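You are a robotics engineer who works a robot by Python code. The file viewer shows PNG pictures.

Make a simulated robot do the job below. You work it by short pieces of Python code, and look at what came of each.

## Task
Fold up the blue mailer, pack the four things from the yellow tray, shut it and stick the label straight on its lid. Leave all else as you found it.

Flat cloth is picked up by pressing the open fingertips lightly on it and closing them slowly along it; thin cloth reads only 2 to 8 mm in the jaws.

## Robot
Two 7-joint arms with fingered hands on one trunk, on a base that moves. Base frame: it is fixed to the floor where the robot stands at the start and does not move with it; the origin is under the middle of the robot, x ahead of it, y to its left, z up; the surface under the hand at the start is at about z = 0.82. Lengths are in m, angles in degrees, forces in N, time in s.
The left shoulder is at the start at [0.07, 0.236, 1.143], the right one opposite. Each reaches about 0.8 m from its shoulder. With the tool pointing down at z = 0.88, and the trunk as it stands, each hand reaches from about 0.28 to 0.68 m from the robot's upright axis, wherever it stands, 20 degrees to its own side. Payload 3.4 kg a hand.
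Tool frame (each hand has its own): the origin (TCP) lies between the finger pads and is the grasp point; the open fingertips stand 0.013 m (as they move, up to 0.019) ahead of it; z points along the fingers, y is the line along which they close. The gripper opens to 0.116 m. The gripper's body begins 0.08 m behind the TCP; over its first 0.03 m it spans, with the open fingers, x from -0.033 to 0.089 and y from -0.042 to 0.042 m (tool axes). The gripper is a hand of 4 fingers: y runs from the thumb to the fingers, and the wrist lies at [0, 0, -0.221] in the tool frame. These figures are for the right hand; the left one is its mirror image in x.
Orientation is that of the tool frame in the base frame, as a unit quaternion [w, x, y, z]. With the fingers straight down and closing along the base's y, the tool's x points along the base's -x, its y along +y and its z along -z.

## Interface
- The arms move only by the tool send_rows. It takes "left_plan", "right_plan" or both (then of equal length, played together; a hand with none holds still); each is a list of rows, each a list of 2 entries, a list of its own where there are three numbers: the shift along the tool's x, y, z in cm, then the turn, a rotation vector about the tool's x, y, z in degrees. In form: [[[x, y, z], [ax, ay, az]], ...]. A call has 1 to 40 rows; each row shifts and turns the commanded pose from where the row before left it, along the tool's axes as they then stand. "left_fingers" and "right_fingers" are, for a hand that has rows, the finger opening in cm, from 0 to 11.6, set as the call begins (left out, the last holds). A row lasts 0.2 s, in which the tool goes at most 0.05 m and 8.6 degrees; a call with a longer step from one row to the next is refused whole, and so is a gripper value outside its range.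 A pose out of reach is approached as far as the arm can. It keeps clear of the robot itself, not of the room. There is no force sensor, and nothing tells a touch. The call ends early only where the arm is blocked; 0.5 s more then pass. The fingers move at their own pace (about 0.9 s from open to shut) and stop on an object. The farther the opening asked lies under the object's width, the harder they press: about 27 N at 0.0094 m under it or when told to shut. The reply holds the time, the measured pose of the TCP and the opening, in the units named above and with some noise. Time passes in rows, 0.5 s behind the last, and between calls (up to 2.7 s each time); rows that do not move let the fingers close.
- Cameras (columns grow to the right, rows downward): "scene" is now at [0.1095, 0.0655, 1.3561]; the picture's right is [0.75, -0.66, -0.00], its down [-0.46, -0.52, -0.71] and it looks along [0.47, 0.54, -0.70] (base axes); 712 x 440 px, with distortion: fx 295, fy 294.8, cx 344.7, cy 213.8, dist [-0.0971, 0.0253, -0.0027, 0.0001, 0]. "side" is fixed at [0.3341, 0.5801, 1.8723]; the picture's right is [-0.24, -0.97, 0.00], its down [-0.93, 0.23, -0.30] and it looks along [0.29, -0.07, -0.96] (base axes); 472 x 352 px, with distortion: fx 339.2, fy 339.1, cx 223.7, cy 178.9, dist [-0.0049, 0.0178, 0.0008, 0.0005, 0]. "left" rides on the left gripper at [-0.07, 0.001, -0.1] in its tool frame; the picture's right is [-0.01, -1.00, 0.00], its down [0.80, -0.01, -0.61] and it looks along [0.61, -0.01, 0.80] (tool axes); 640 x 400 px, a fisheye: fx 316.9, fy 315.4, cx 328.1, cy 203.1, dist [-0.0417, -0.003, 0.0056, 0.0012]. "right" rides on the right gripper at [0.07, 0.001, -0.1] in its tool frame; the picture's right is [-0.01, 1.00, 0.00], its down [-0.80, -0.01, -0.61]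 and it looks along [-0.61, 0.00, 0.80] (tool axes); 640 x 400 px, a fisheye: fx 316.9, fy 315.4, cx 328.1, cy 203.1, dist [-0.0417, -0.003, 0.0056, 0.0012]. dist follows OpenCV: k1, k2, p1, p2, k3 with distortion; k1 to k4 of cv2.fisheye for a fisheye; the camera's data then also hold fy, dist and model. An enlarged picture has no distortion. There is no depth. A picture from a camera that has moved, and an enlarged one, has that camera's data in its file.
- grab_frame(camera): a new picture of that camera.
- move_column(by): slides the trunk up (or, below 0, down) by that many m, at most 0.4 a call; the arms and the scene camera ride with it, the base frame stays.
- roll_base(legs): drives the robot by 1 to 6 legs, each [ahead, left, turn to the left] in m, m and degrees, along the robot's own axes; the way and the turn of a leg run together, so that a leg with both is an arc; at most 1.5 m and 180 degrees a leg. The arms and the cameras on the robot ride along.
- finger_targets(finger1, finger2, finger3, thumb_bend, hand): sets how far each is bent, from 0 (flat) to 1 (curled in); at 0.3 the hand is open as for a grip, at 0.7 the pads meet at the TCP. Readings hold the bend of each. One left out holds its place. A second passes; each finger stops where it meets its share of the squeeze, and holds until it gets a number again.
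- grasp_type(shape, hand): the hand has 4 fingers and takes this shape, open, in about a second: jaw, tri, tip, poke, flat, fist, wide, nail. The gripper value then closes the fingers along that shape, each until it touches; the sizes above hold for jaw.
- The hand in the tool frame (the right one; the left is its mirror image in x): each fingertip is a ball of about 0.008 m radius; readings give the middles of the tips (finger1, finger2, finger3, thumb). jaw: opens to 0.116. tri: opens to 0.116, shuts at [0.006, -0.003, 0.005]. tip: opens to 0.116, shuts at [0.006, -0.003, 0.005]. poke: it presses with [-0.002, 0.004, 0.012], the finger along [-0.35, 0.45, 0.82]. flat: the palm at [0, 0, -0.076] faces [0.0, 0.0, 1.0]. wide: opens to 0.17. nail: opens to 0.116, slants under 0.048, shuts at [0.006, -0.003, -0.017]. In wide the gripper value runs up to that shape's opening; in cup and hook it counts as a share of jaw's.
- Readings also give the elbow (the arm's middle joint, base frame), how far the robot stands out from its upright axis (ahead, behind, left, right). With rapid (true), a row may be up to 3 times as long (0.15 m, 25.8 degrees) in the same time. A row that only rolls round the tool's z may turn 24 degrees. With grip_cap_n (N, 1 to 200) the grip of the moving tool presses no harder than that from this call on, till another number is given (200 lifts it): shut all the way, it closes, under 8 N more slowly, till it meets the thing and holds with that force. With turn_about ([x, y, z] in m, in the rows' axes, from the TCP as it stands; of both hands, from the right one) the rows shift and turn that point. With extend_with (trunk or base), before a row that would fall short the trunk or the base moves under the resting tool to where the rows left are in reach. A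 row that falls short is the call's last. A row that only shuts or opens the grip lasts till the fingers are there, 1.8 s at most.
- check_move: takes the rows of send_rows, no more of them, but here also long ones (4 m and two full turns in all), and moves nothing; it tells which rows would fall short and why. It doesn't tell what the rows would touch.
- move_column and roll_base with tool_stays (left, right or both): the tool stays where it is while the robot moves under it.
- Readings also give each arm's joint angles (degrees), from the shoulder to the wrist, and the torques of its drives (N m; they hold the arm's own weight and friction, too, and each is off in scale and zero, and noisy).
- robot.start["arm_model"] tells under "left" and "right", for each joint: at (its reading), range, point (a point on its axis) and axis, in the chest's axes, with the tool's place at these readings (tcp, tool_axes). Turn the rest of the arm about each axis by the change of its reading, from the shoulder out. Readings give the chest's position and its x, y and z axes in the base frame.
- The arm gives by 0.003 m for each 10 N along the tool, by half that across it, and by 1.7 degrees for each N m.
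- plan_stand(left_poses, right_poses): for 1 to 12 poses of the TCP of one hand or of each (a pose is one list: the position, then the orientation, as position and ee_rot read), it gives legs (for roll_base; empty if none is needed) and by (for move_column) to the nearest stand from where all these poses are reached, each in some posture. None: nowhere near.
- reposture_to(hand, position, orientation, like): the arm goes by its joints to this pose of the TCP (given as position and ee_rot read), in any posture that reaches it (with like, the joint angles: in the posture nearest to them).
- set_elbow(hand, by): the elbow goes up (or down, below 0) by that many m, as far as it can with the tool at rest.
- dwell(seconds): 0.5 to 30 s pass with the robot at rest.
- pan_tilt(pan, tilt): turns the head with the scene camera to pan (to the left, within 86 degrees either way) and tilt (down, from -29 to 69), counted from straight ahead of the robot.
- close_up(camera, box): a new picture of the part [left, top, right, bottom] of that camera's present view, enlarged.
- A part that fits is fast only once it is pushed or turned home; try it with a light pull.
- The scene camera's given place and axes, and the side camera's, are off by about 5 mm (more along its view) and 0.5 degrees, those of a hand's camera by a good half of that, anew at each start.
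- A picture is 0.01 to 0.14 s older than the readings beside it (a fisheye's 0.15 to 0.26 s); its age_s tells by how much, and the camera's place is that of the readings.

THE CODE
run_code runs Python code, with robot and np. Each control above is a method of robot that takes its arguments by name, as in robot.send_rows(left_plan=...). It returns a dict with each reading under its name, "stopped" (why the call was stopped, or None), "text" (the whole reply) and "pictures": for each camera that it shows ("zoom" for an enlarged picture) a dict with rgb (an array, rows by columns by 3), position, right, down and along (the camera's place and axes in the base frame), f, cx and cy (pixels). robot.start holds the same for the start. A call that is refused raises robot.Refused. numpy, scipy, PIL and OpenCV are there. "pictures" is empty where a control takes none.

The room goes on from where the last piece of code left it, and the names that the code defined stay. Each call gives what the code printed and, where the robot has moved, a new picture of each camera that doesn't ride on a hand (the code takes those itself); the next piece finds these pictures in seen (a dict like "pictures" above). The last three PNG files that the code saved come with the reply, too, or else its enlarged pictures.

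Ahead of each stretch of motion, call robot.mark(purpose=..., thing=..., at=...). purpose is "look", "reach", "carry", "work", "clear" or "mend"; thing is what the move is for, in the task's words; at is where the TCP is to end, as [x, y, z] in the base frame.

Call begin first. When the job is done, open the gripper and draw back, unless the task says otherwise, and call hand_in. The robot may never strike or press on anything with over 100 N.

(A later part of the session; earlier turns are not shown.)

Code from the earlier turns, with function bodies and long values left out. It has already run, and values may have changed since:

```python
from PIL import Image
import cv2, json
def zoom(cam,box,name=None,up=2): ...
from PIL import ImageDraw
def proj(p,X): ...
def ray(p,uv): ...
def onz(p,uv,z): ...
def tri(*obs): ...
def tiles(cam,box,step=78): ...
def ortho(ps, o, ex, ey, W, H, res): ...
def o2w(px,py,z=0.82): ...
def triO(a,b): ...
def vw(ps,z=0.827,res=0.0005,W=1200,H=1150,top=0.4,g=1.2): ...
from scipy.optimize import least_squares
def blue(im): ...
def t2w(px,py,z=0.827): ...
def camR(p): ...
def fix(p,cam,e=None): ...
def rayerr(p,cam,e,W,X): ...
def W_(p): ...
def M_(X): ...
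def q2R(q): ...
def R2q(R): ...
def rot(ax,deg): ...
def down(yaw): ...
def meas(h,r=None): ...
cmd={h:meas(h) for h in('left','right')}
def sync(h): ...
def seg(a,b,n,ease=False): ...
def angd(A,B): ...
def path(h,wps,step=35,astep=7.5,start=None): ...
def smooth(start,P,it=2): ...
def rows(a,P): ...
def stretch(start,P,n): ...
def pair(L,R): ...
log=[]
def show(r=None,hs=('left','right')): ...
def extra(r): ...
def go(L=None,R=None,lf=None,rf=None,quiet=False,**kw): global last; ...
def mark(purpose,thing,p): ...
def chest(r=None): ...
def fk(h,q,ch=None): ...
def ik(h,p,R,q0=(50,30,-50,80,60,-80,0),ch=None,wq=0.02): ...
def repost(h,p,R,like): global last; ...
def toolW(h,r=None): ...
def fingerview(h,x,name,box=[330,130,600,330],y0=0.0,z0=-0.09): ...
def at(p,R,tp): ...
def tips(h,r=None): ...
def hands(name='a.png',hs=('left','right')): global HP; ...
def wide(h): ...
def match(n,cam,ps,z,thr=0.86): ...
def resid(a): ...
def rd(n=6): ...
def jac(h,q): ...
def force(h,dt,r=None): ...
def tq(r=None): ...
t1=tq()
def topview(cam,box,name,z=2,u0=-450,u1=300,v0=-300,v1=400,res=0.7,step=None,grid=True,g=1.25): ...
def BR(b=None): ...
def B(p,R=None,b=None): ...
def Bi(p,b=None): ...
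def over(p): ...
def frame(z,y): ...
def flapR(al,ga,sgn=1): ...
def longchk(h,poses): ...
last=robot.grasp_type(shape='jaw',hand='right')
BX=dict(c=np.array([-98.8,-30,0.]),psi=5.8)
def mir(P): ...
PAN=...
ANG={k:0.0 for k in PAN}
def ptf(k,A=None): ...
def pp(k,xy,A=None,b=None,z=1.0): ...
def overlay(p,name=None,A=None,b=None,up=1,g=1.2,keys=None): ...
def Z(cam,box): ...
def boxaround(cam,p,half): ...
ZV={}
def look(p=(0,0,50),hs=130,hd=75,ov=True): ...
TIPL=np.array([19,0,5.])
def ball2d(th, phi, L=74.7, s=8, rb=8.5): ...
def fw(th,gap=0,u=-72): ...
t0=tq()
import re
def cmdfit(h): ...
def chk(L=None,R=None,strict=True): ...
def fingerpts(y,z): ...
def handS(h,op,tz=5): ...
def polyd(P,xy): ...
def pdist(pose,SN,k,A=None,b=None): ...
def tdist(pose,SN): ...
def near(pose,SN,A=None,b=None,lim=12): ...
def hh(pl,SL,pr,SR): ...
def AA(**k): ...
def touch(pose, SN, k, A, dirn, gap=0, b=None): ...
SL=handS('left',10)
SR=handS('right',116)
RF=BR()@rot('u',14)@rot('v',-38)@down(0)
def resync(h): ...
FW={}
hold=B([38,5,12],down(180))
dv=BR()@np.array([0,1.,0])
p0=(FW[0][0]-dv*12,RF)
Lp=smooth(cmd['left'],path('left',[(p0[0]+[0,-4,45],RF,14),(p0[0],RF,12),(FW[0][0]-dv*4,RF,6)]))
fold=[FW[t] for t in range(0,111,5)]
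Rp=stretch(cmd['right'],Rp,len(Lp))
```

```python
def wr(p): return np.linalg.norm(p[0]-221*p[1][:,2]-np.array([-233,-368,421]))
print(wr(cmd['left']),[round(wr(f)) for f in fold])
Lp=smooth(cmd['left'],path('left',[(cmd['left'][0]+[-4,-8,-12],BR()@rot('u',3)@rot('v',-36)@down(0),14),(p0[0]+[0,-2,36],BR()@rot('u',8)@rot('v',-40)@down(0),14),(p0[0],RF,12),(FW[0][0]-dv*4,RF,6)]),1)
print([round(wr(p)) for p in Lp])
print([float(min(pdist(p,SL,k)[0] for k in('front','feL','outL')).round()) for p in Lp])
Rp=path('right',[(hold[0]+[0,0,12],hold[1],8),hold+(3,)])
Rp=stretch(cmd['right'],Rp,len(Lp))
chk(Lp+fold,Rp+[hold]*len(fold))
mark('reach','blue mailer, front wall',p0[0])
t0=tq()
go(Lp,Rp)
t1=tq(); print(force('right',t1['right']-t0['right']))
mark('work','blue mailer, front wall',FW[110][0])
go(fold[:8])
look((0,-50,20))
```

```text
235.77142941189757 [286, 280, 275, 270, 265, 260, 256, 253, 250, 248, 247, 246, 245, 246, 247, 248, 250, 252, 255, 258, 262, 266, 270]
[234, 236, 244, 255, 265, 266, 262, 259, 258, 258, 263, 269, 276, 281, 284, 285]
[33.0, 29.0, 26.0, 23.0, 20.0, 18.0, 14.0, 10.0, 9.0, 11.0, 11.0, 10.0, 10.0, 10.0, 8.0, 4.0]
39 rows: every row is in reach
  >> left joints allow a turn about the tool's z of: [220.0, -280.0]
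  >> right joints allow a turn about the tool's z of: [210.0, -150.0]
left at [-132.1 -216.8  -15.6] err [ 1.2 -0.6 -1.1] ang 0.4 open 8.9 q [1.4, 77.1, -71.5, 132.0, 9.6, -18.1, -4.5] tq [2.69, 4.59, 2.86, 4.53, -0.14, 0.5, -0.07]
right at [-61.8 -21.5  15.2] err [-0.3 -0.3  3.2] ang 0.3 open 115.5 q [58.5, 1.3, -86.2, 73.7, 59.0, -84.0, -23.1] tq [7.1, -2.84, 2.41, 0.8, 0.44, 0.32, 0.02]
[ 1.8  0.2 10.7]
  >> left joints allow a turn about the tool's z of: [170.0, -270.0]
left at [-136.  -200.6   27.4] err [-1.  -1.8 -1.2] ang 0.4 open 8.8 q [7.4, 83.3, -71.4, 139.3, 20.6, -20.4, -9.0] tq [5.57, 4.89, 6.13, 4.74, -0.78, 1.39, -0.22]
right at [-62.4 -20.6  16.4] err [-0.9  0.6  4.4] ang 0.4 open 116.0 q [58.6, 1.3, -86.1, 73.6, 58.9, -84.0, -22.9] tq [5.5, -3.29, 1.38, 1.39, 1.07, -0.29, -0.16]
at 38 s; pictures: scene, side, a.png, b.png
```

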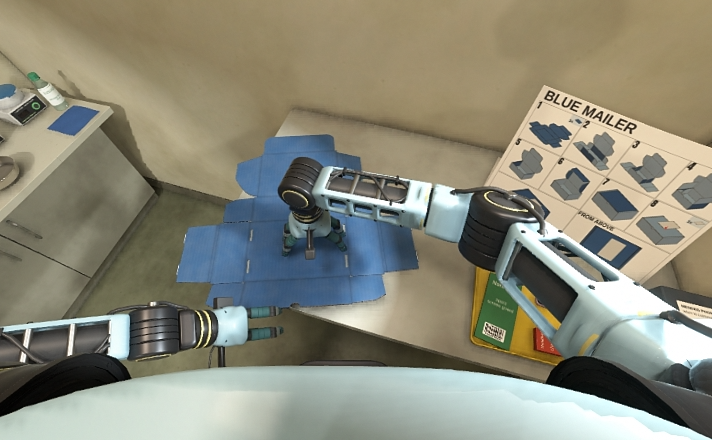

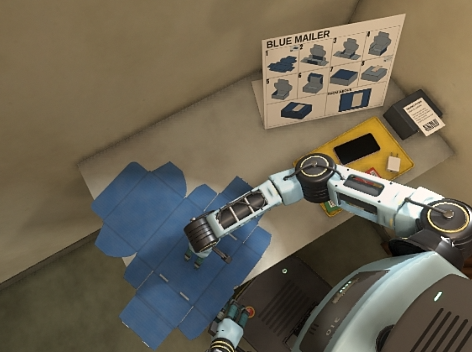

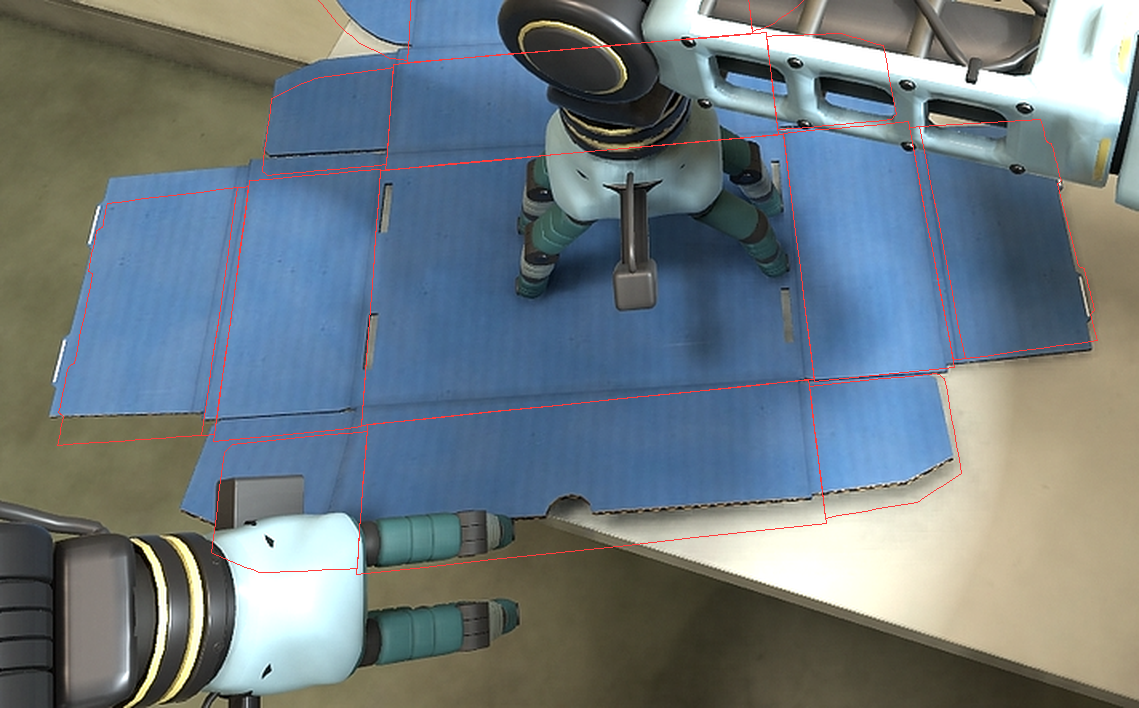

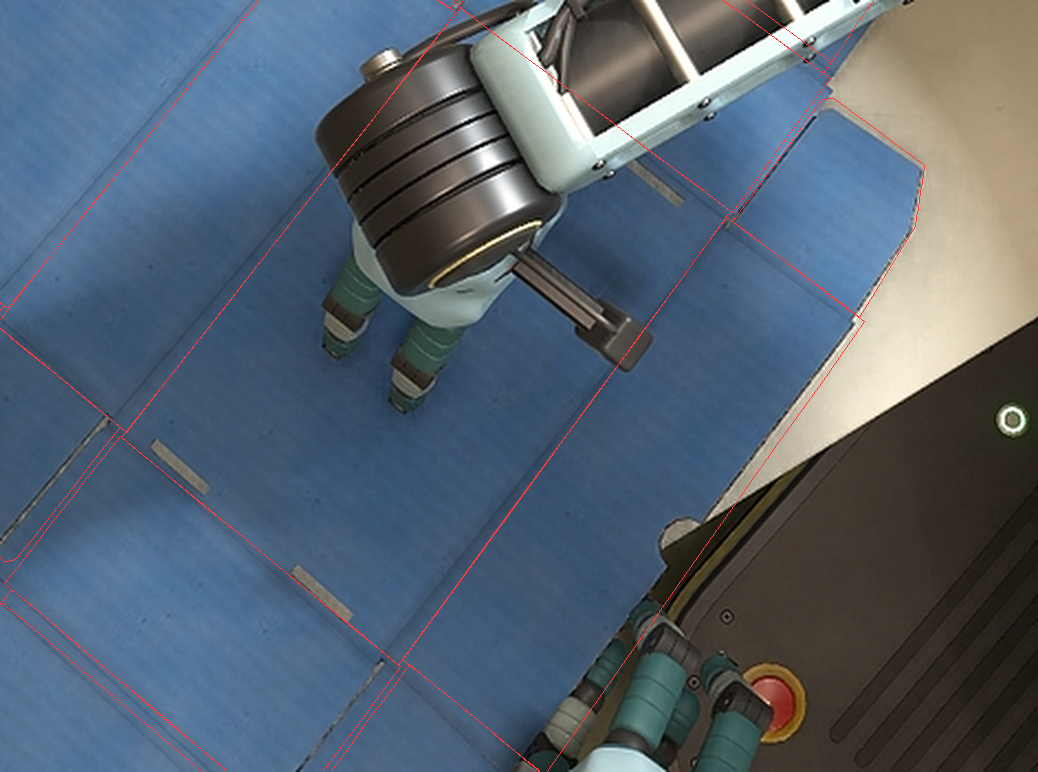

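```python
UPS={'scene':1.6,'side':2.2}
def fit(pts,free=(),pose=True,tilt=False,apply=True):
    global BX
    def unpack(x):
        b=dict(c=BX['c']+np.array([x[0],x[1],x[3] if tilt else 0]),psi=BX['psi']+x[2]) if pose else BX
        A=dict(ANG)
        for i,k in enumerate(free): A[k]=ANG[k]+x[4+i]
        return b,A
    def f(x):
        b,A=unpack(x); o=[]
        for cam,k,xy,px in pts:
            p=ZV[cam]; up=UPS.get(cam,1); X=W_(pp(k,xy,A,b,z=2 if k=='base' else 1)); oo,d=ray(p,(np.array(px)+0.5)/up-0.5)
            o.append(np.cross(d,X-oo)*1000)
        return np.r_[np.concatenate(o),0.01*x]
    s=least_squares(f,np.zeros(4+len(free)),loss='soft_l1'); b,A=unpack(s.x)
    print('c',np.round(b['c'],1),'psi %.1f'%b['psi'],{k:round(float(A[k]),1) for k in free},'res',np.round(np.linalg.norm(f(s.x)[:3*len(pts)].reshape(-1,3),axis=1),1))
    if apply: BX=b; ANG.update(A)
ANG['front']=30
fit([('scene','base',(-111.5,40.5),(386,208)),('scene','base',(-111.5,-40.5),(373,340)),('scene','base',(111.5,-40.5),(787,315)),('scene','front',(0,-140),(570,495)),('scene','front',(115,-150.7),(810,498)),
('side','base',(-111.5,40.5),(180,467)),('side','base',(-111.5,-40.5),(323,594)),('side','front',(0,-140),(661,530)),('side','front',(115,-150.7),(852,319))],free=['front'])
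print(force('left',np.array(log[-1]['left_joint torques'])-np.array(log[-2]['left_joint torques'])),force('right',tq()['right']-t0['right']))
print(near(meas('left'),SL))
overlay(ZV['scene'],'a.png',up=1.6); hands('b.png')
```

```text
c [-101.9  -25.4    0. ] psi 3.8 {'front': 22.2} res [0.9 1.8 0.8 0.7 0.4 1.2 1.5 1.4 1.7]
[ 0.2 -6.6 -4.9] [ 0.2  3.9 10.7]
{'front': (-0.6, 'f3.11'), 'feL': (10.7, 'f3.6')}
at 38 s; pictures: a.png, b.png
```

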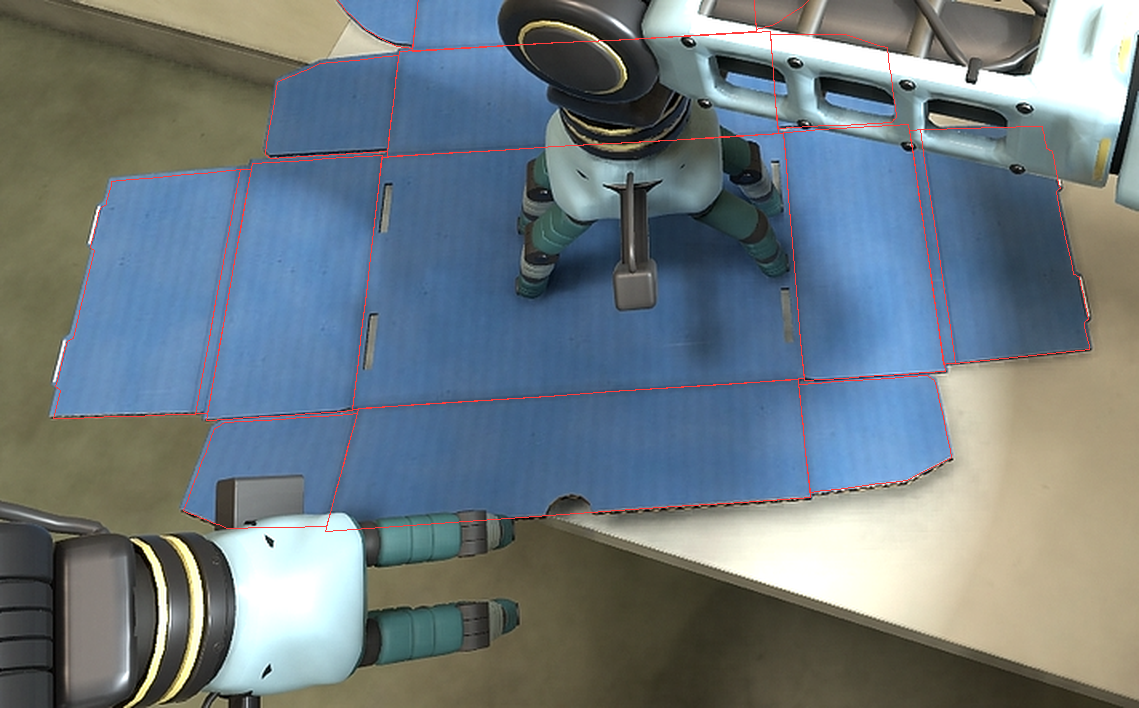

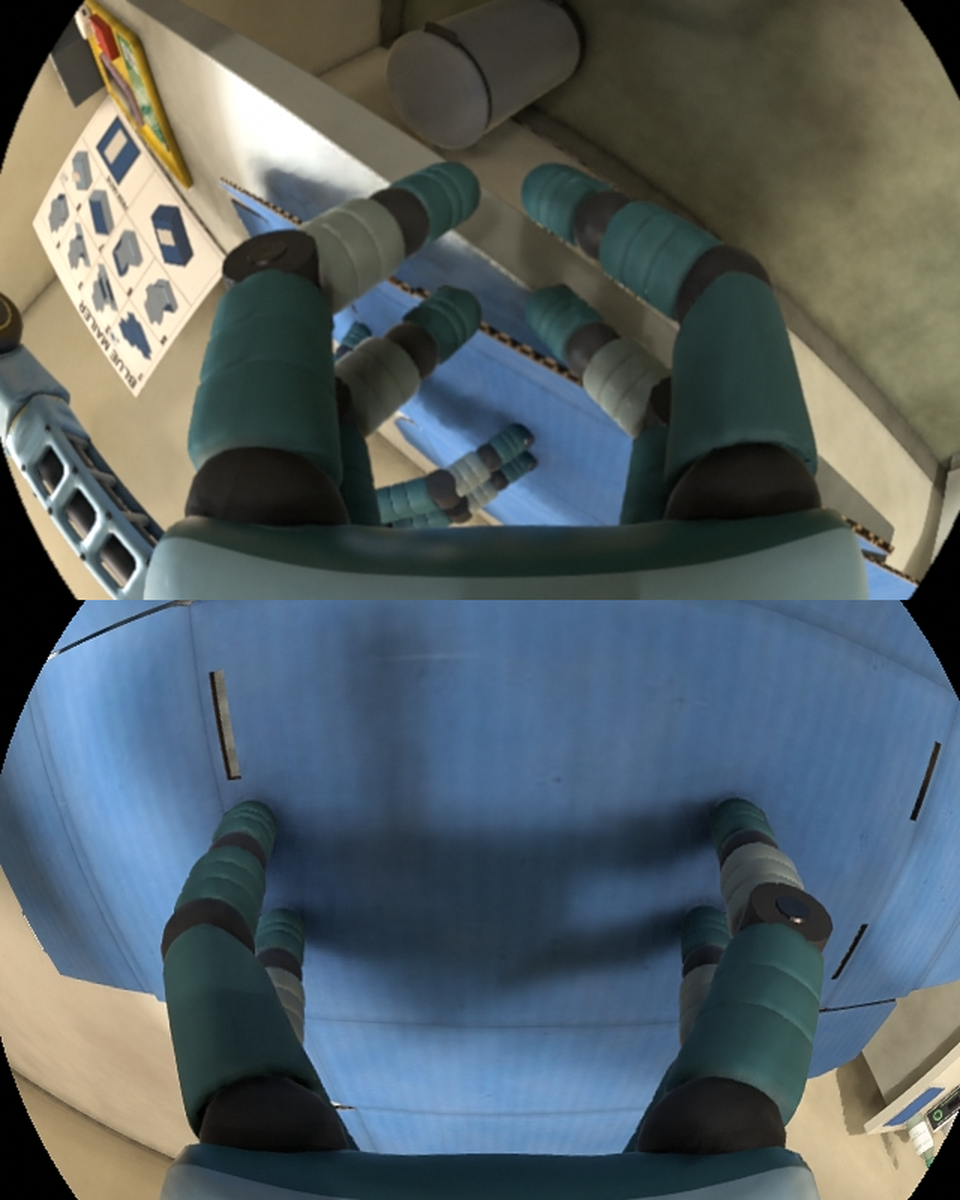

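```python
RF=BR()@rot('u',16)@rot('v',-38)@down(0)
dv=BR()@np.array([0,1.,0])
FW={}
for th in range(25,146,5):
    o,h_=ball2d(th,16,s=np.interp(th,[20,45,85],[6,11,9])); A=AA(front=th)
    FW[th]=touch(at(B([-42,-76-o,h_]),RF,TIPL),SL,'front',A,dv)
    if th%10==5: print(th,np.round(Bi(FW[th][0])),near(FW[th],SL,A),hh(FW[th],SL,hold,SR))
print(Bi(cmd['left'][0]))
hold=(cmd['right'][0]+[0,0,-5],cmd['right'][1])
fold=[cmd['left']]*2+[FW[t] for t in range(25,116,5)]
Rp=seg(cmd['right'],hold,2)+[hold]*(len(fold)-2)
chk(fold,Rp)
go(fold[:12],Rp[:12])
ANG['front']=70
print(force('right',tq()['right']-t0['right']))
look((0,-30,20))
```

```text
25 [ -45. -171.   21.] {'front': (0.0, 'f3.6'), 'feL': (9.7, 'f3.5')} (101, 'f2.6', 'cam')
35 [ -45. -164.   31.] {'front': (0.0, 'f3.5'), 'feL': (8.8, 'f3.5')} (93, 'f2.6', 'cam')
45 [ -45. -156.   39.] {'front': (0.0, 'f3.5'), 'feL': (8.4, 'f3.5')} (85, 'f2.6', 'cam')
55 [ -45. -146.   48.] {'front': (0.0, 'f3.5'), 'feL': (8.3, 'f3.5')} (77, 'f2.6', 'cam')
65 [ -45. -134.   55.] {'front': (0.0, 'f3.5'), 'feL': (8.1, 'f3.5')} (69, 'f2.6', 'cam')
75 [ -45. -123.   60.] {'front': (0.0, 'f3.6'), 'feL': (8.4, 'f3.5')} (62, 'f2.8', 'cam')
85 [ -45. -112.   64.] {'front': (0.0, 'f3.16'), 'feL': (9.5, 'f3.5')} (57, 'f2.9', 'cam')
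95 [ -45. -101.   66.] {'front': (0.0, 'f3.16'), 'feL': (11.2, 'f3.6')} (52, 'f2.16', 'f1.5')
105 [-45. -91.  65.] {'front': (0.0, 'f3.16')} (43, 'f2.16', 'f1.5')
115 [-45. -81.  63.] {'front': (0.0, 'f3.16')} (34, 'f2.16', 'f1.6')
125 [-45. -72.  59.] {'front': (0.0, 'f3.16')} (24, 'f2.16', 'f1.6')
135 [-45. -65.  53.] {'front': (0.0, 'f3.16')} (16, 'f2.16', 'f1.6')
145 [-45. -59.  45.] {'front': (0.0, 'f3.16')} (10, 'f2.16', 'f1.6')
[ -44.4677 -170.8583   28.5536]
21 rows: every row is in reach
  >> left joints allow a turn about the tool's z of: [150.0, -200.0]
  >> right joints allow a turn about the tool's z of: [210.0, -150.0]
left at [-139.1 -158.    58.4] err [-0.7 -1.3  0.7] ang 0.6 open 8.2 q [17.2, 85.0, -69.9, 139.9, 43.6, -22.3, -26.5] tq [5.82, 5.6, 5.33, 2.25, -0.36, 0.74, -0.18]
right at [-62.4 -20.5  12.6] err [-0.9  0.7  5.6] ang 0.4 open 114.3 q [58.4, 1.1, -86.1, 73.2, 58.8, -83.8, -23.1] tq [1.83, -3.27, -1.31, 0.28, 1.23, -0.01, -0.15]
[ 1.9  4.3 21. ]
at 41 s; pictures: scene, side, a.png, b.png
```

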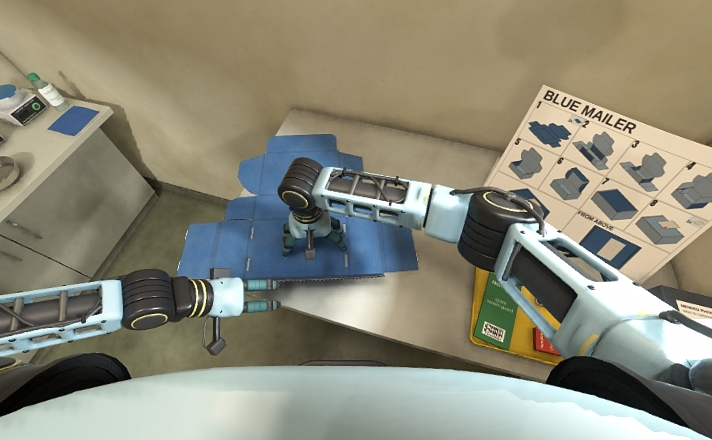

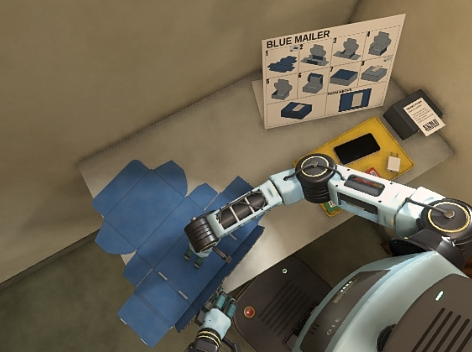

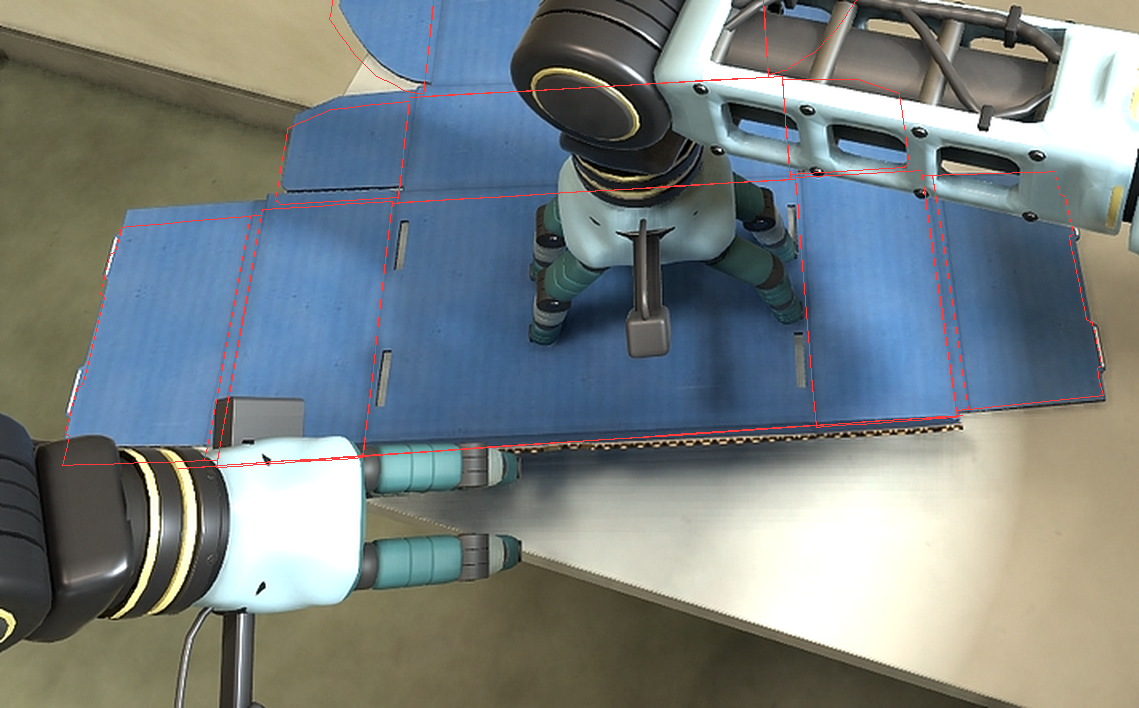

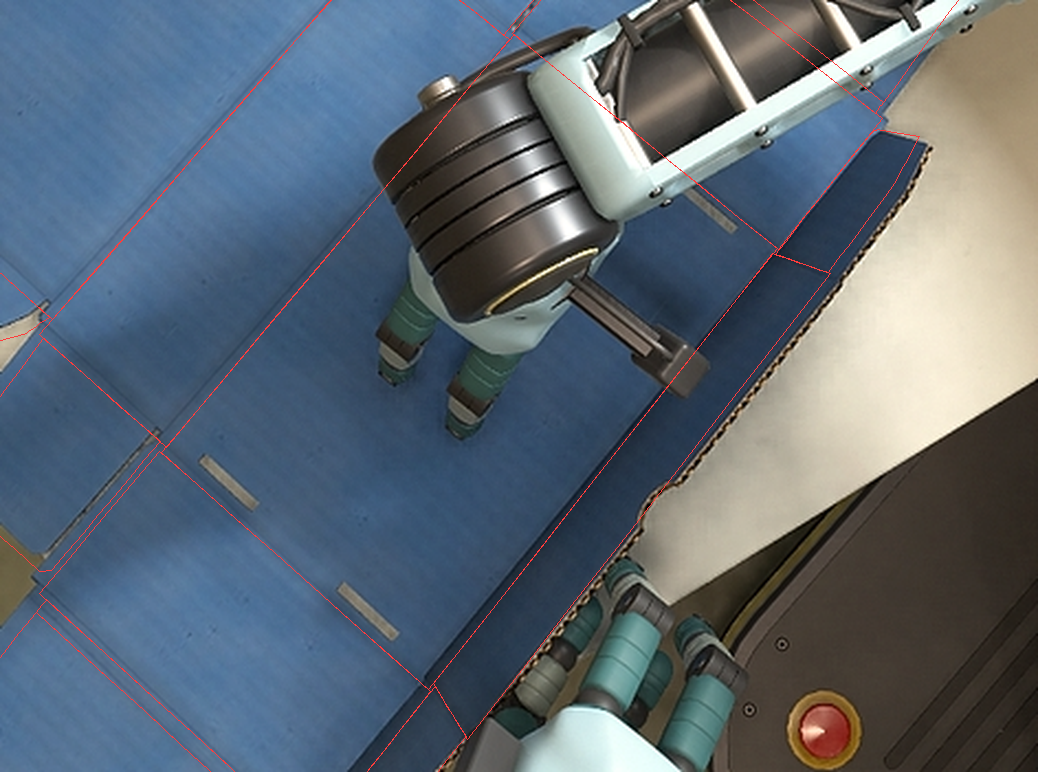

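```python
fit([('scene','base',(-111.5,40.5),(402,244)),('scene','base',(-111.5,-40.5),(384,378)),('scene','base',(111.5,-40.5),(799,361)),('scene','feR',(186.6,-133),(961,428)),
('side','base',(-111.5,40.5),(229,483)),('side','base',(-111.5,-40.5),(368,611)),('side','front',(0,-140),(647,499)),('side','feR',(186.6,-133),(930,149))],free=['front'])
print(near(meas('left'),SL))
dv=BR()@np.array([0,1.,0])
for th in range(50,146,5):
    o,h_=ball2d(th,16,s=np.interp(th,[20,45,85],[6,11,10])); A=AA(front=th)
    FW[th]=touch(at(B([-42,-76-o,h_]),RF,TIPL),SL,'front',A,dv)
fold=[FW[t] for t in (70,75,85,95,105,110,115,120)]
chk(fold+[FW[60]])
go(fold+[FW[120]])
print(force('right',tq()['right']-t0['right']))
ANG['front']=118
look((0,-30,20)); Image.open('b.png').save('c.png')
go([FW[t] for t in (115,105,95,85,75)])
ANG['front']=90
look((0,-30,20))
```

```text
c [-100.8  -22.3    0. ] psi 2.3 {'front': 65.5} res [1.3 0.8 0.6 0.3 1.6 1.3 0.5 1. ]
{'front': (0.6, 'f2.16'), 'feL': (10.5, 'f3.5')}
9 rows: every row is in reach
  >> left joints allow a turn about the tool's z of: [130.0, -220.0]
left at [-142.3 -102.1   60.6] err [-0.1 -0.9  0.3] ang 0.4 open 7.9 q [24.6, 79.4, -67.2, 131.8, 64.7, -27.3, -42.5] tq [5.9, 5.73, 6.19, 2.13, -0.43, 0.83, -0.08]
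right at [-62.5 -20.6  12.9] err [-1.   0.5  5.9] ang 0.5 open 115.4 q [58.4, 1.1, -86.2, 73.3, 58.7, -83.8, -22.9] tq [1.9, -2.44, -1.1, -0.21, 1.16, 0.07, -0.18]
[ 1.9  3.6 21.6]
  >> left joints allow a turn about the tool's z of: [140.0, -210.0]
left at [-140.3 -143.7   58.2] err [ 0.1  1.7 -1.1] ang 0.5 open 8.0 q [18.8, 84.0, -68.9, 138.0, 50.4, -23.1, -31.8] tq [4.85, 4.15, 4.67, 3.36, -0.16, 0.82, -0.18]
right at [-63.6 -21.1  15.2] err [-2.1  0.1  8.2] ang 0.5 open 115.4 q [58.4, 1.2, -86.2, 73.5, 58.7, -83.8, -22.8] tq [2.54, -2.72, -1.13, 0.09, 1.02, 0.28, -0.06]
at 46 s; pictures: scene, side, c.png, a.png, b.png
```

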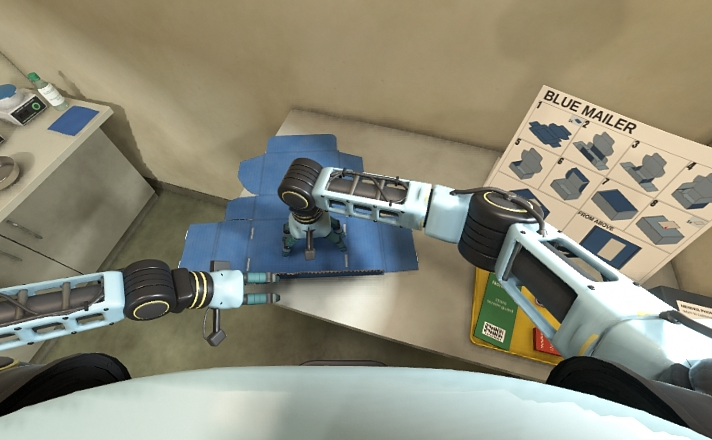

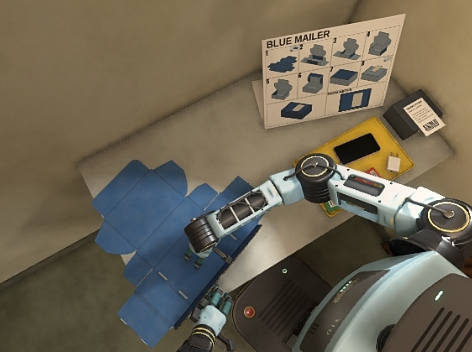

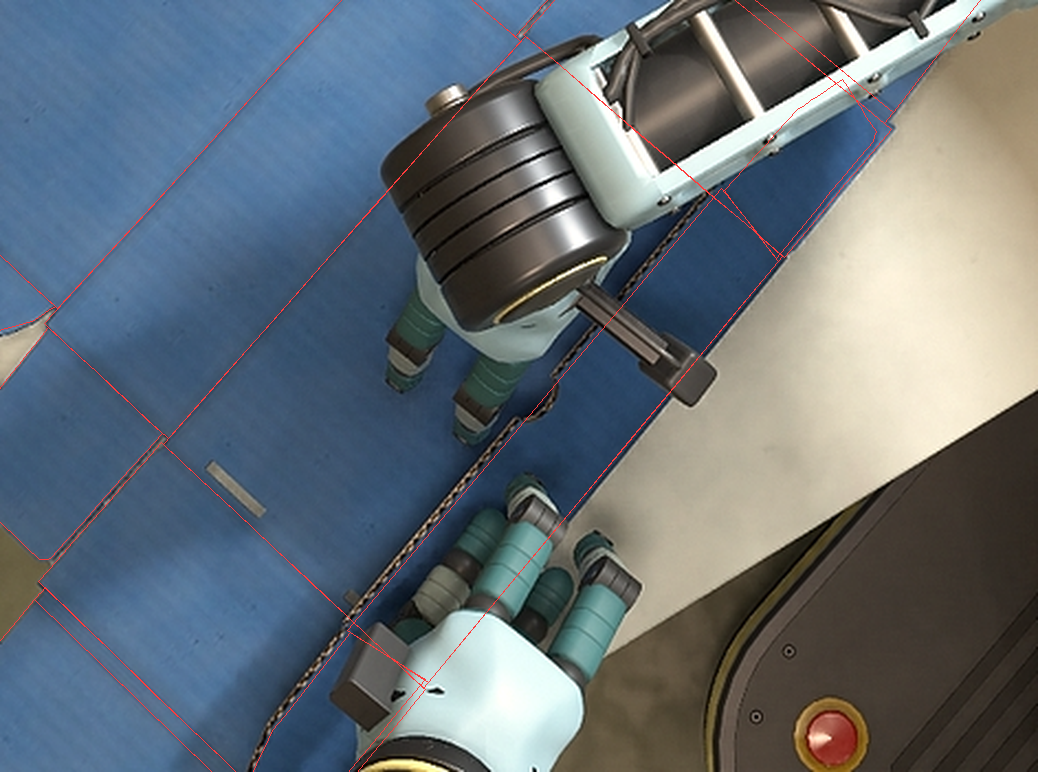

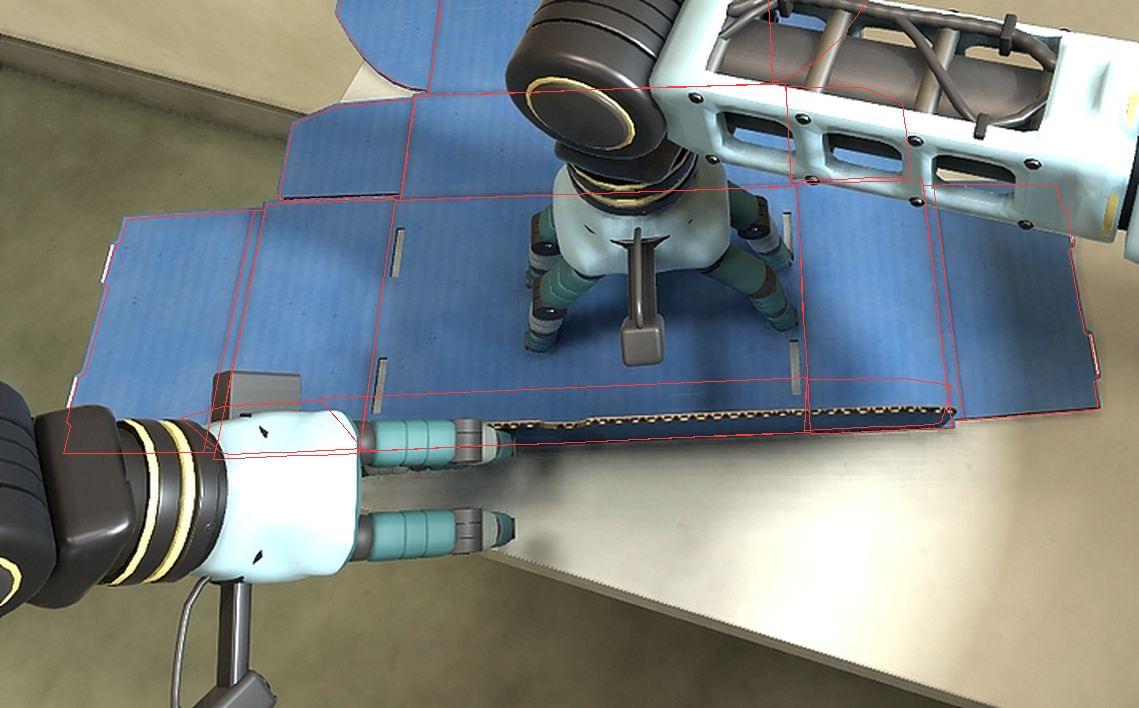

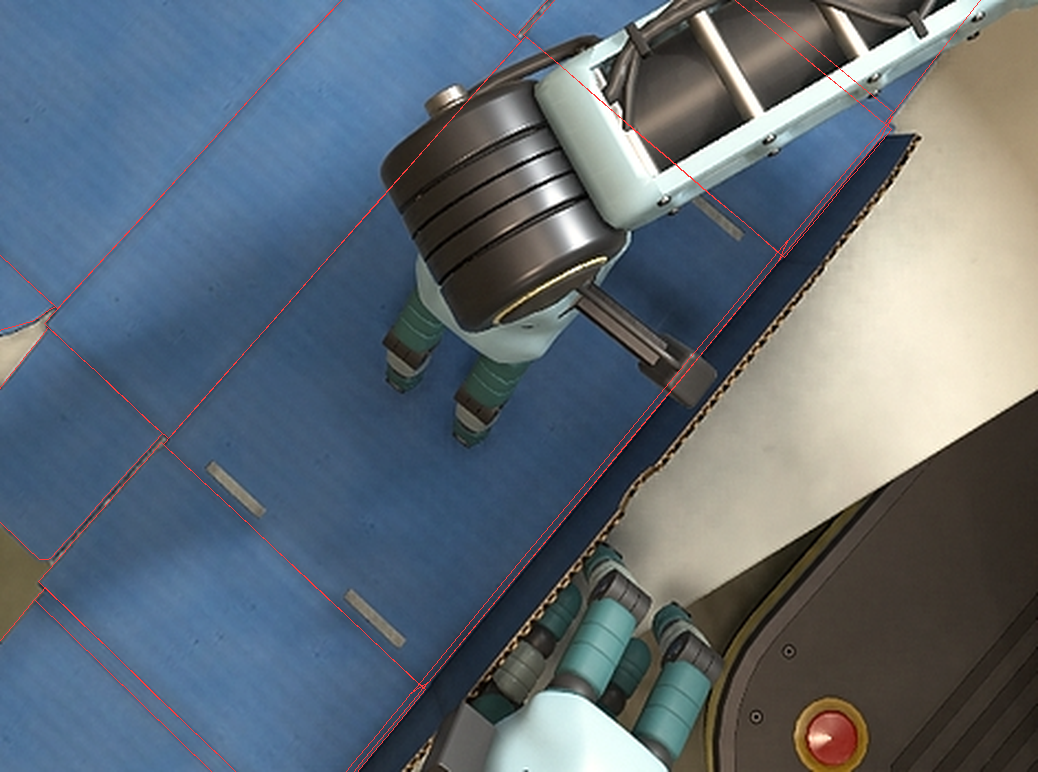

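```python
go([FW[t] for t in (70,60,50)])
ANG['front']=65
look((0,-30,20))
```

```text
>> left joints allow a turn about the tool's z of: [150.0, -200.0]
left at [-139.8 -172.7   44.5] err [-0.5  0.7  1.2] ang 0.4 open 7.8 q [13.2, 84.7, -70.4, 139.1, 36.0, -20.3, -22.4] tq [2.5, 4.9, 3.44, 4.16, -0.16, 0.55, -0.06]
right at [-63.4 -21.   15.4] err [-1.9  0.2  8.4] ang 0.5 open 115.7 q [58.4, 1.2, -86.2, 73.5, 58.6, -83.8, -22.8] tq [2.2, -2.87, -0.98, -0.08, 1.0, 0.33, -0.02]
at 47 s; pictures: scene, side, a.png, b.png
```

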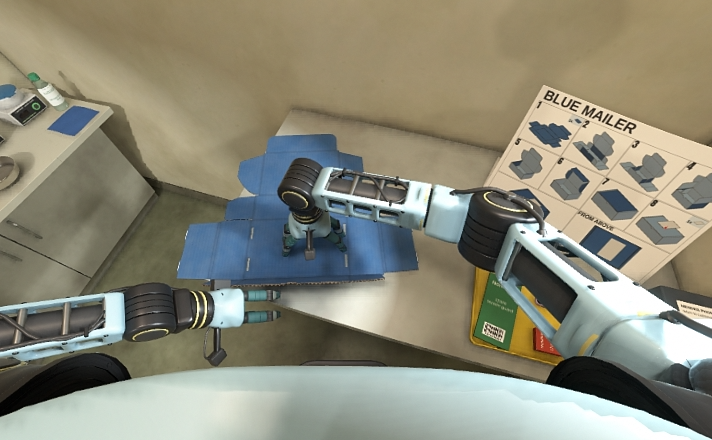

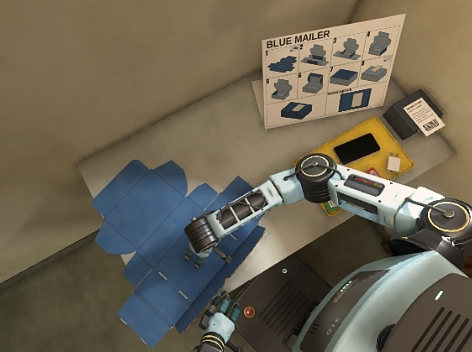

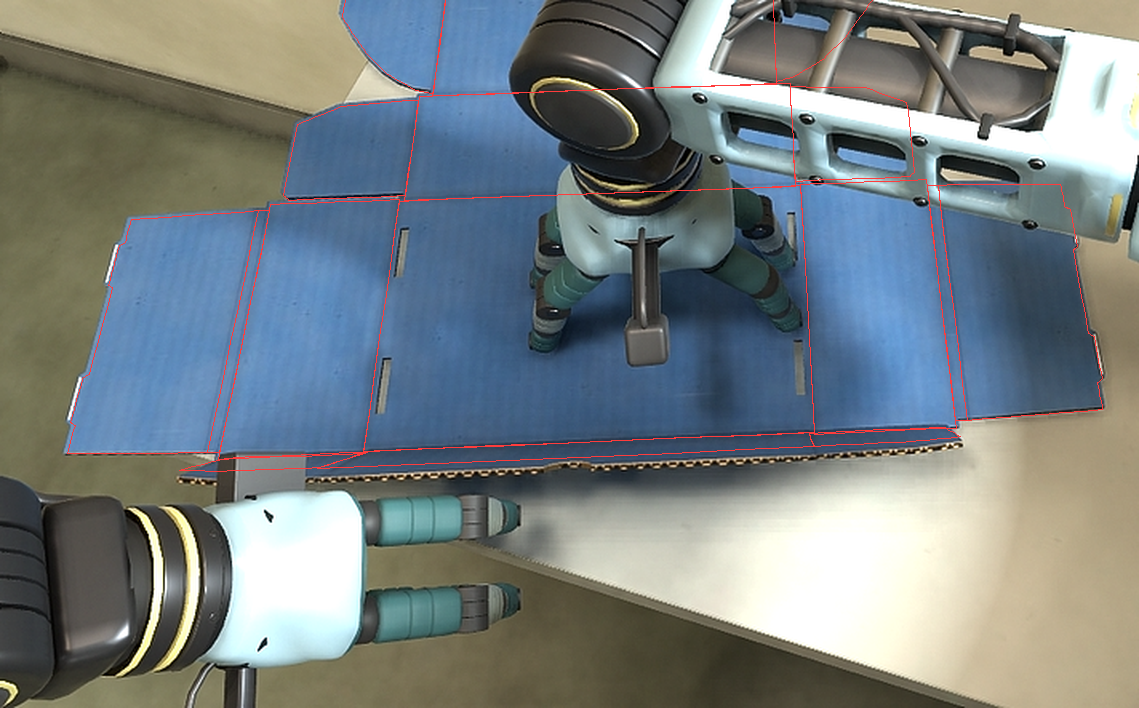

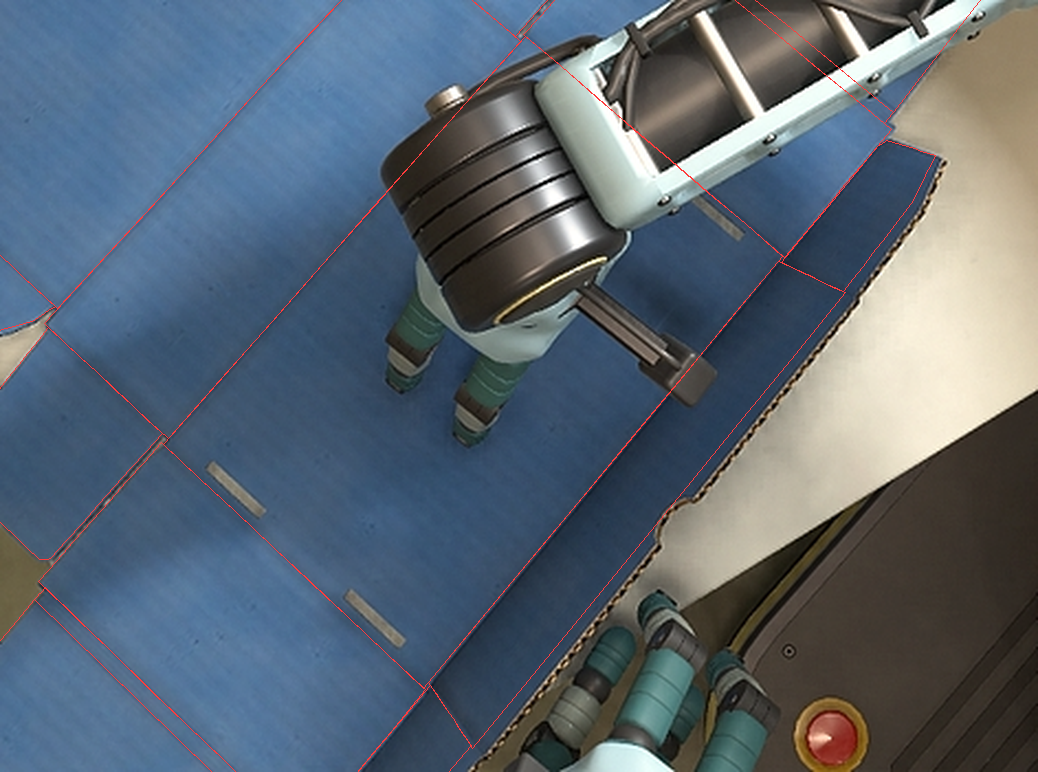

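```python
fit([('scene','base',(-111.5,40.5),(402,252)),('scene','base',(-111.5,-40.5),(383,386)),('scene','base',(111.5,-40.5),(800,368)),('scene','feR',(186.6,-133),(961,445)),('scene','feL',(-186.6,-133),(179,480)),
('side','base',(-111.5,40.5),(236,489)),('side','base',(-111.5,-40.5),(375,618)),('side','front',(0,-140),(661,513)),('side','feR',(186.6,-133),(943,162))],free=['front'])
b2=dict(c=np.array([-97,-22,0.]),psi=20)
print([round(over(B(p,b=b2))) for p in([-118,-76,0],[-118,76,0],[-107,200,0],[-107,235,0],[-107,290,0],[-272,-60,0],[-272,60,0],[-193,-60,0],[-193,60,0])])
chL=(chest()[0]-[0,0,0.15],chest()[1])
TIPC=np.array([-19,0,5.])   # camera-side tips of the left hand
def lidpose(back,lid,L,u,dl,ga,b=None,SN=None,gap=0):
    A=AA(back=back,lid=lid); R,t=ptf('lid',A); R=BR(b)@R
    d,g=np.radians([dl,ga]); z=np.array([np.cos(d)*np.cos(g),np.cos(d)*np.sin(g),np.sin(d)])
    x=np.array([0,0,-1.]); x=x-z*(x@z); x/=np.linalg.norm(x); Rl=np.stack([x,np.cross(z,x),z],1)
    return at(pp('lid',(u,151.2+L),A,b,z=-8-gap),R@Rl,TIPC),A
q=last['left_joint angles']
for back,lid,L,dl,ga in [(0,0,88,8,28),(15,10,86,10,22),(30,15,82,12,15),(55,20,75,15,5),(80,20,70,18,0),(110,20,65,22,0),(135,20,55,28,0),(150,10,45,30,0)]:
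    P_,A=lidpose(back,lid,L,-112,dl,ga,b2)
    q,e,el=ik('left',*P_,q0=q,ch=chL)
    print(back,np.round(P_[0]),np.round(P_[1][:,2],2),q,e,el,near(P_,SL,A,b2))
```

```text
c [-100.8  -22.5    0. ] psi 2.4 {'front': 61.1} res [1.1 0.9 0.9 0.2 0.2 1.2 1.1 1.1 0.7]
[-10, -64, 2, 23, 55, 70, 50, 23, -13]
0 [-286.  163.  -28.] [0.66 0.74 0.14] [ 34.3  49.6 -64.3  55.8  24.2  55.5 127.8] 0.0 [-423. -247.  121.] {'lid': (0.0, 'th.16'), 'flL': (0.0, 'f1.16'), 'table': (-1.8, 'th.6')}
15 [-285.  163.   31.] [0.77 0.56 0.31] [ 41.9  42.8 -62.8  39.7  15.4  76.1 116.2] 0.0 [-398. -213.  123.] {'lid': (0.0, 'th.16'), 'flL': (-0.0, 'f1.16'), 'table': (8.8, 'f3.6')}
30 [-278.  145.   76.] [0.88 0.35 0.33] [ 48.3  41.9 -61.5  34.9   5.6  88.3 106.4] 0.0 [-395. -195.  140.] {'lid': (0.2, 'th.16'), 'flL': (-0.0, 'th.16')}
55 [-259.   96.  128.] [0.98 0.11 0.15] [ 50.4  54.8 -58.8  56.8  -7.3  87.2  89. ] 0.0 [-441. -221.  175.] {'lid': (0.9, 'th.16'), 'flL': (-0.0, 'f1.16')}
80 [-237.   39.  149.] [ 1.    0.04 -0.05] [ 48.8  69.9 -57.6  82.1 -13.4  77.9  72.5] 0.0 [-480. -270.  211.] {'lid': (1.4, 'th.16'), 'flL': (-0.0, 'th.16')}
110 [-210.  -31.  140.] [ 0.97  0.05 -0.24] [ 46.2  86.7 -59.6 107.2 -16.   64.5  45.3] 0.0 [-504. -329.  259.] {'lid': (1.4, 'f1.16'), 'flL': (-0.0, 'f1.16')}
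135 [-193.  -73.  103.] [ 0.9   0.12 -0.43] [ 44.3  97.2 -62.5 123.6 -24.   50.1  25.3] 0.0 [-507. -364.  292.] {'lid': (1.4, 'f1.16'), 'flL': (-0.0, 'f1.16')}
150 [-190.  -79.   80.] [ 0.87  0.14 -0.47] [ 42.8  97.6 -64.1 125.9 -27.8  45.8  21.2] 0.0 [-507. -366.  293.] {'lid': (1.4, 'f1.16'), 'flL': (-0.0, 'f1.16')}
at 47 s; pictures: none, as the robot has not moved
```

```python
def scan(P,SN,A=None,b=None,lim=10,label=''):
    w={}
    for i,p in enumerate(P):
        for k,v in near(p,SN,A,b,lim).items():
            if k not in w or v[0]<w[k][0]: w[k]=(v[0],v[1],i)
    print(label,w)
P0,A0=lidpose(0,0,98,-120,8,28,b2); print(near(P0,SL,A0,b2))
zs=np.array([0.47,0.87,0.08]); zs/=np.linalg.norm(zs); xs=np.array([0,0,-1.]); xs-=zs*(xs@zs); xs/=np.linalg.norm(xs)
Rs=np.stack([xs,np.cross(zs,xs),zs],1)
stage=(np.array([-420,105,108.]),Rs)
print(ik('left',*stage,q0=last['left_joint angles']))
Lp=smooth(cmd['left'],path('left',[(cmd['left'][0]+[-25,-12,45],BR()@rot('u',10)@rot('v',-55)@down(0),20),([-300,-70,130],frame([0.75,0.45,-0.48],[0.2,0.3,0.9]),32),stage],step=32),3)
scan(Lp[:4],SL,lim=25); scan(Lp[4:],SL,b=b2,lim=25); print([round(wr(p)) for p in Lp])
pr=B(Bi(cmd['right'][0]),BR().T@cmd['right'][1],b2); pr=(pr[0]+[0,0,2],pr[1])
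Rp=[cmd['right']]*4+seg(cmd['right'],pr,len(Lp)-6,ease=True)+[pr]*2
chk(Lp,Rp)
scan([(stage[0]-[0,0,z],Rs) for z in range(0,151,10)],SL,b=b2,lim=40)
```

```text
{'lid': (2.5, 'th.16'), 'flL': (0.0, 'f1.16'), 'table': (10.6, 'th.6')}
(array([ 23. ,  64.6, -63.8,  61.1,  41. ,  58.2, 120. ]), np.float64(0.0), array([-468., -301.,  302.]))
 {'front': (7.9, 'f3.13', 3), 'feL': (10.6, 'f3.12', 3)}
 {'feL': (19.4, 'th.14', 0)}
[260, 269, 281, 293, 306, 319, 332, 346, 362, 380, 399, 418, 435, 451, 465, 478, 488, 498, 506, 512, 518, 522]
22 rows: every row is in reach
 {}
at 47 s; pictures: scene, side
```

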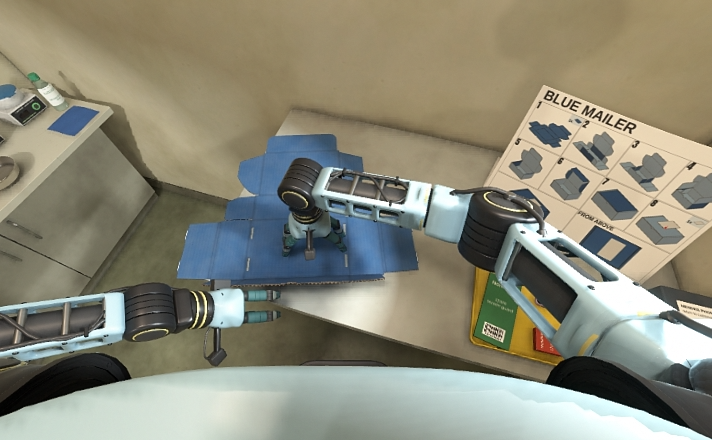

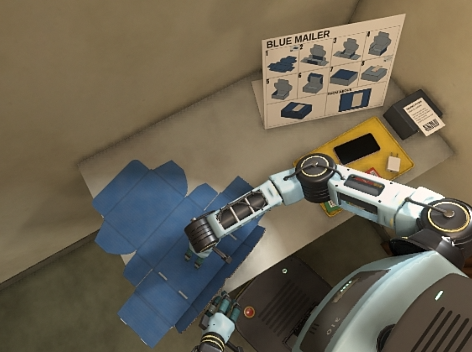

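```python
Rp=[cmd['right']]*7+seg(cmd['right'],pr,len(Lp)-8,ease=True)+[pr]
chk(Lp,Rp)
mark('reach','blue mailer, lid and back wall',stage[0]-[0,0,150])
go(Lp,Rp)
BX=b2
last=robot.move_column(by=-0.15,tool_stays='right'); extra(last); print(last['stopped'],last['chest position'])
show(); print(cmdfit('left'),cmdfit('right'))
look((-30,60,20),150,90)
```

```text
22 rows: every row is in reach
  >> left joints allow a turn about the tool's z of: [160.0, -200.0]
  >> right joints allow a turn about the tool's z of: [230.0, -130.0]
left at [-420.6  106.   107.5] err [-0.6  1.  -0.5] ang 0.4 open 7.7 q [2.9, 25.5, 23.7, 62.1, 125.1, -62.7, -17.4] tq [5.8, 6.22, 3.31, 5.02, 0.51, -0.18, -0.05]
right at [-61.4 -11.   15.2] err [-1.4 -2.1  6.2] ang 1.0 open 115.3 q [60.2, 0.6, -87.3, 70.8, 61.0, -82.4, -41.5] tq [6.33, -0.51, 1.11, -0.87, -0.28, 0.04, -0.35]
None [0.1437, 0.3252, 1.0962]
left at [-419.8  106.   -43.3] err [   0.2    1.  -151.3] ang 0.3 open 7.7 q [2.6, 26.1, 22.8, 61.7, 126.6, -62.4, -18.4] tq [6.66, 6.74, 3.28, 4.64, 0.62, -0.27, -0.12]
right at [-60.8 -10.5  15.3] err [-0.8 -1.7  6.3] ang 0.3 open 115.7 q [72.4, 3.2, -77.7, 83.7, 71.0, -98.4, -36.4] tq [6.08, -0.14, 1.14, -0.09, 0.05, -0.08, -0.11]
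[-0.9968 -0.7426  1.4713] [ 0.8457  0.696  -6.0006]
at 57 s; pictures: scene, side, a.png, b.png
```

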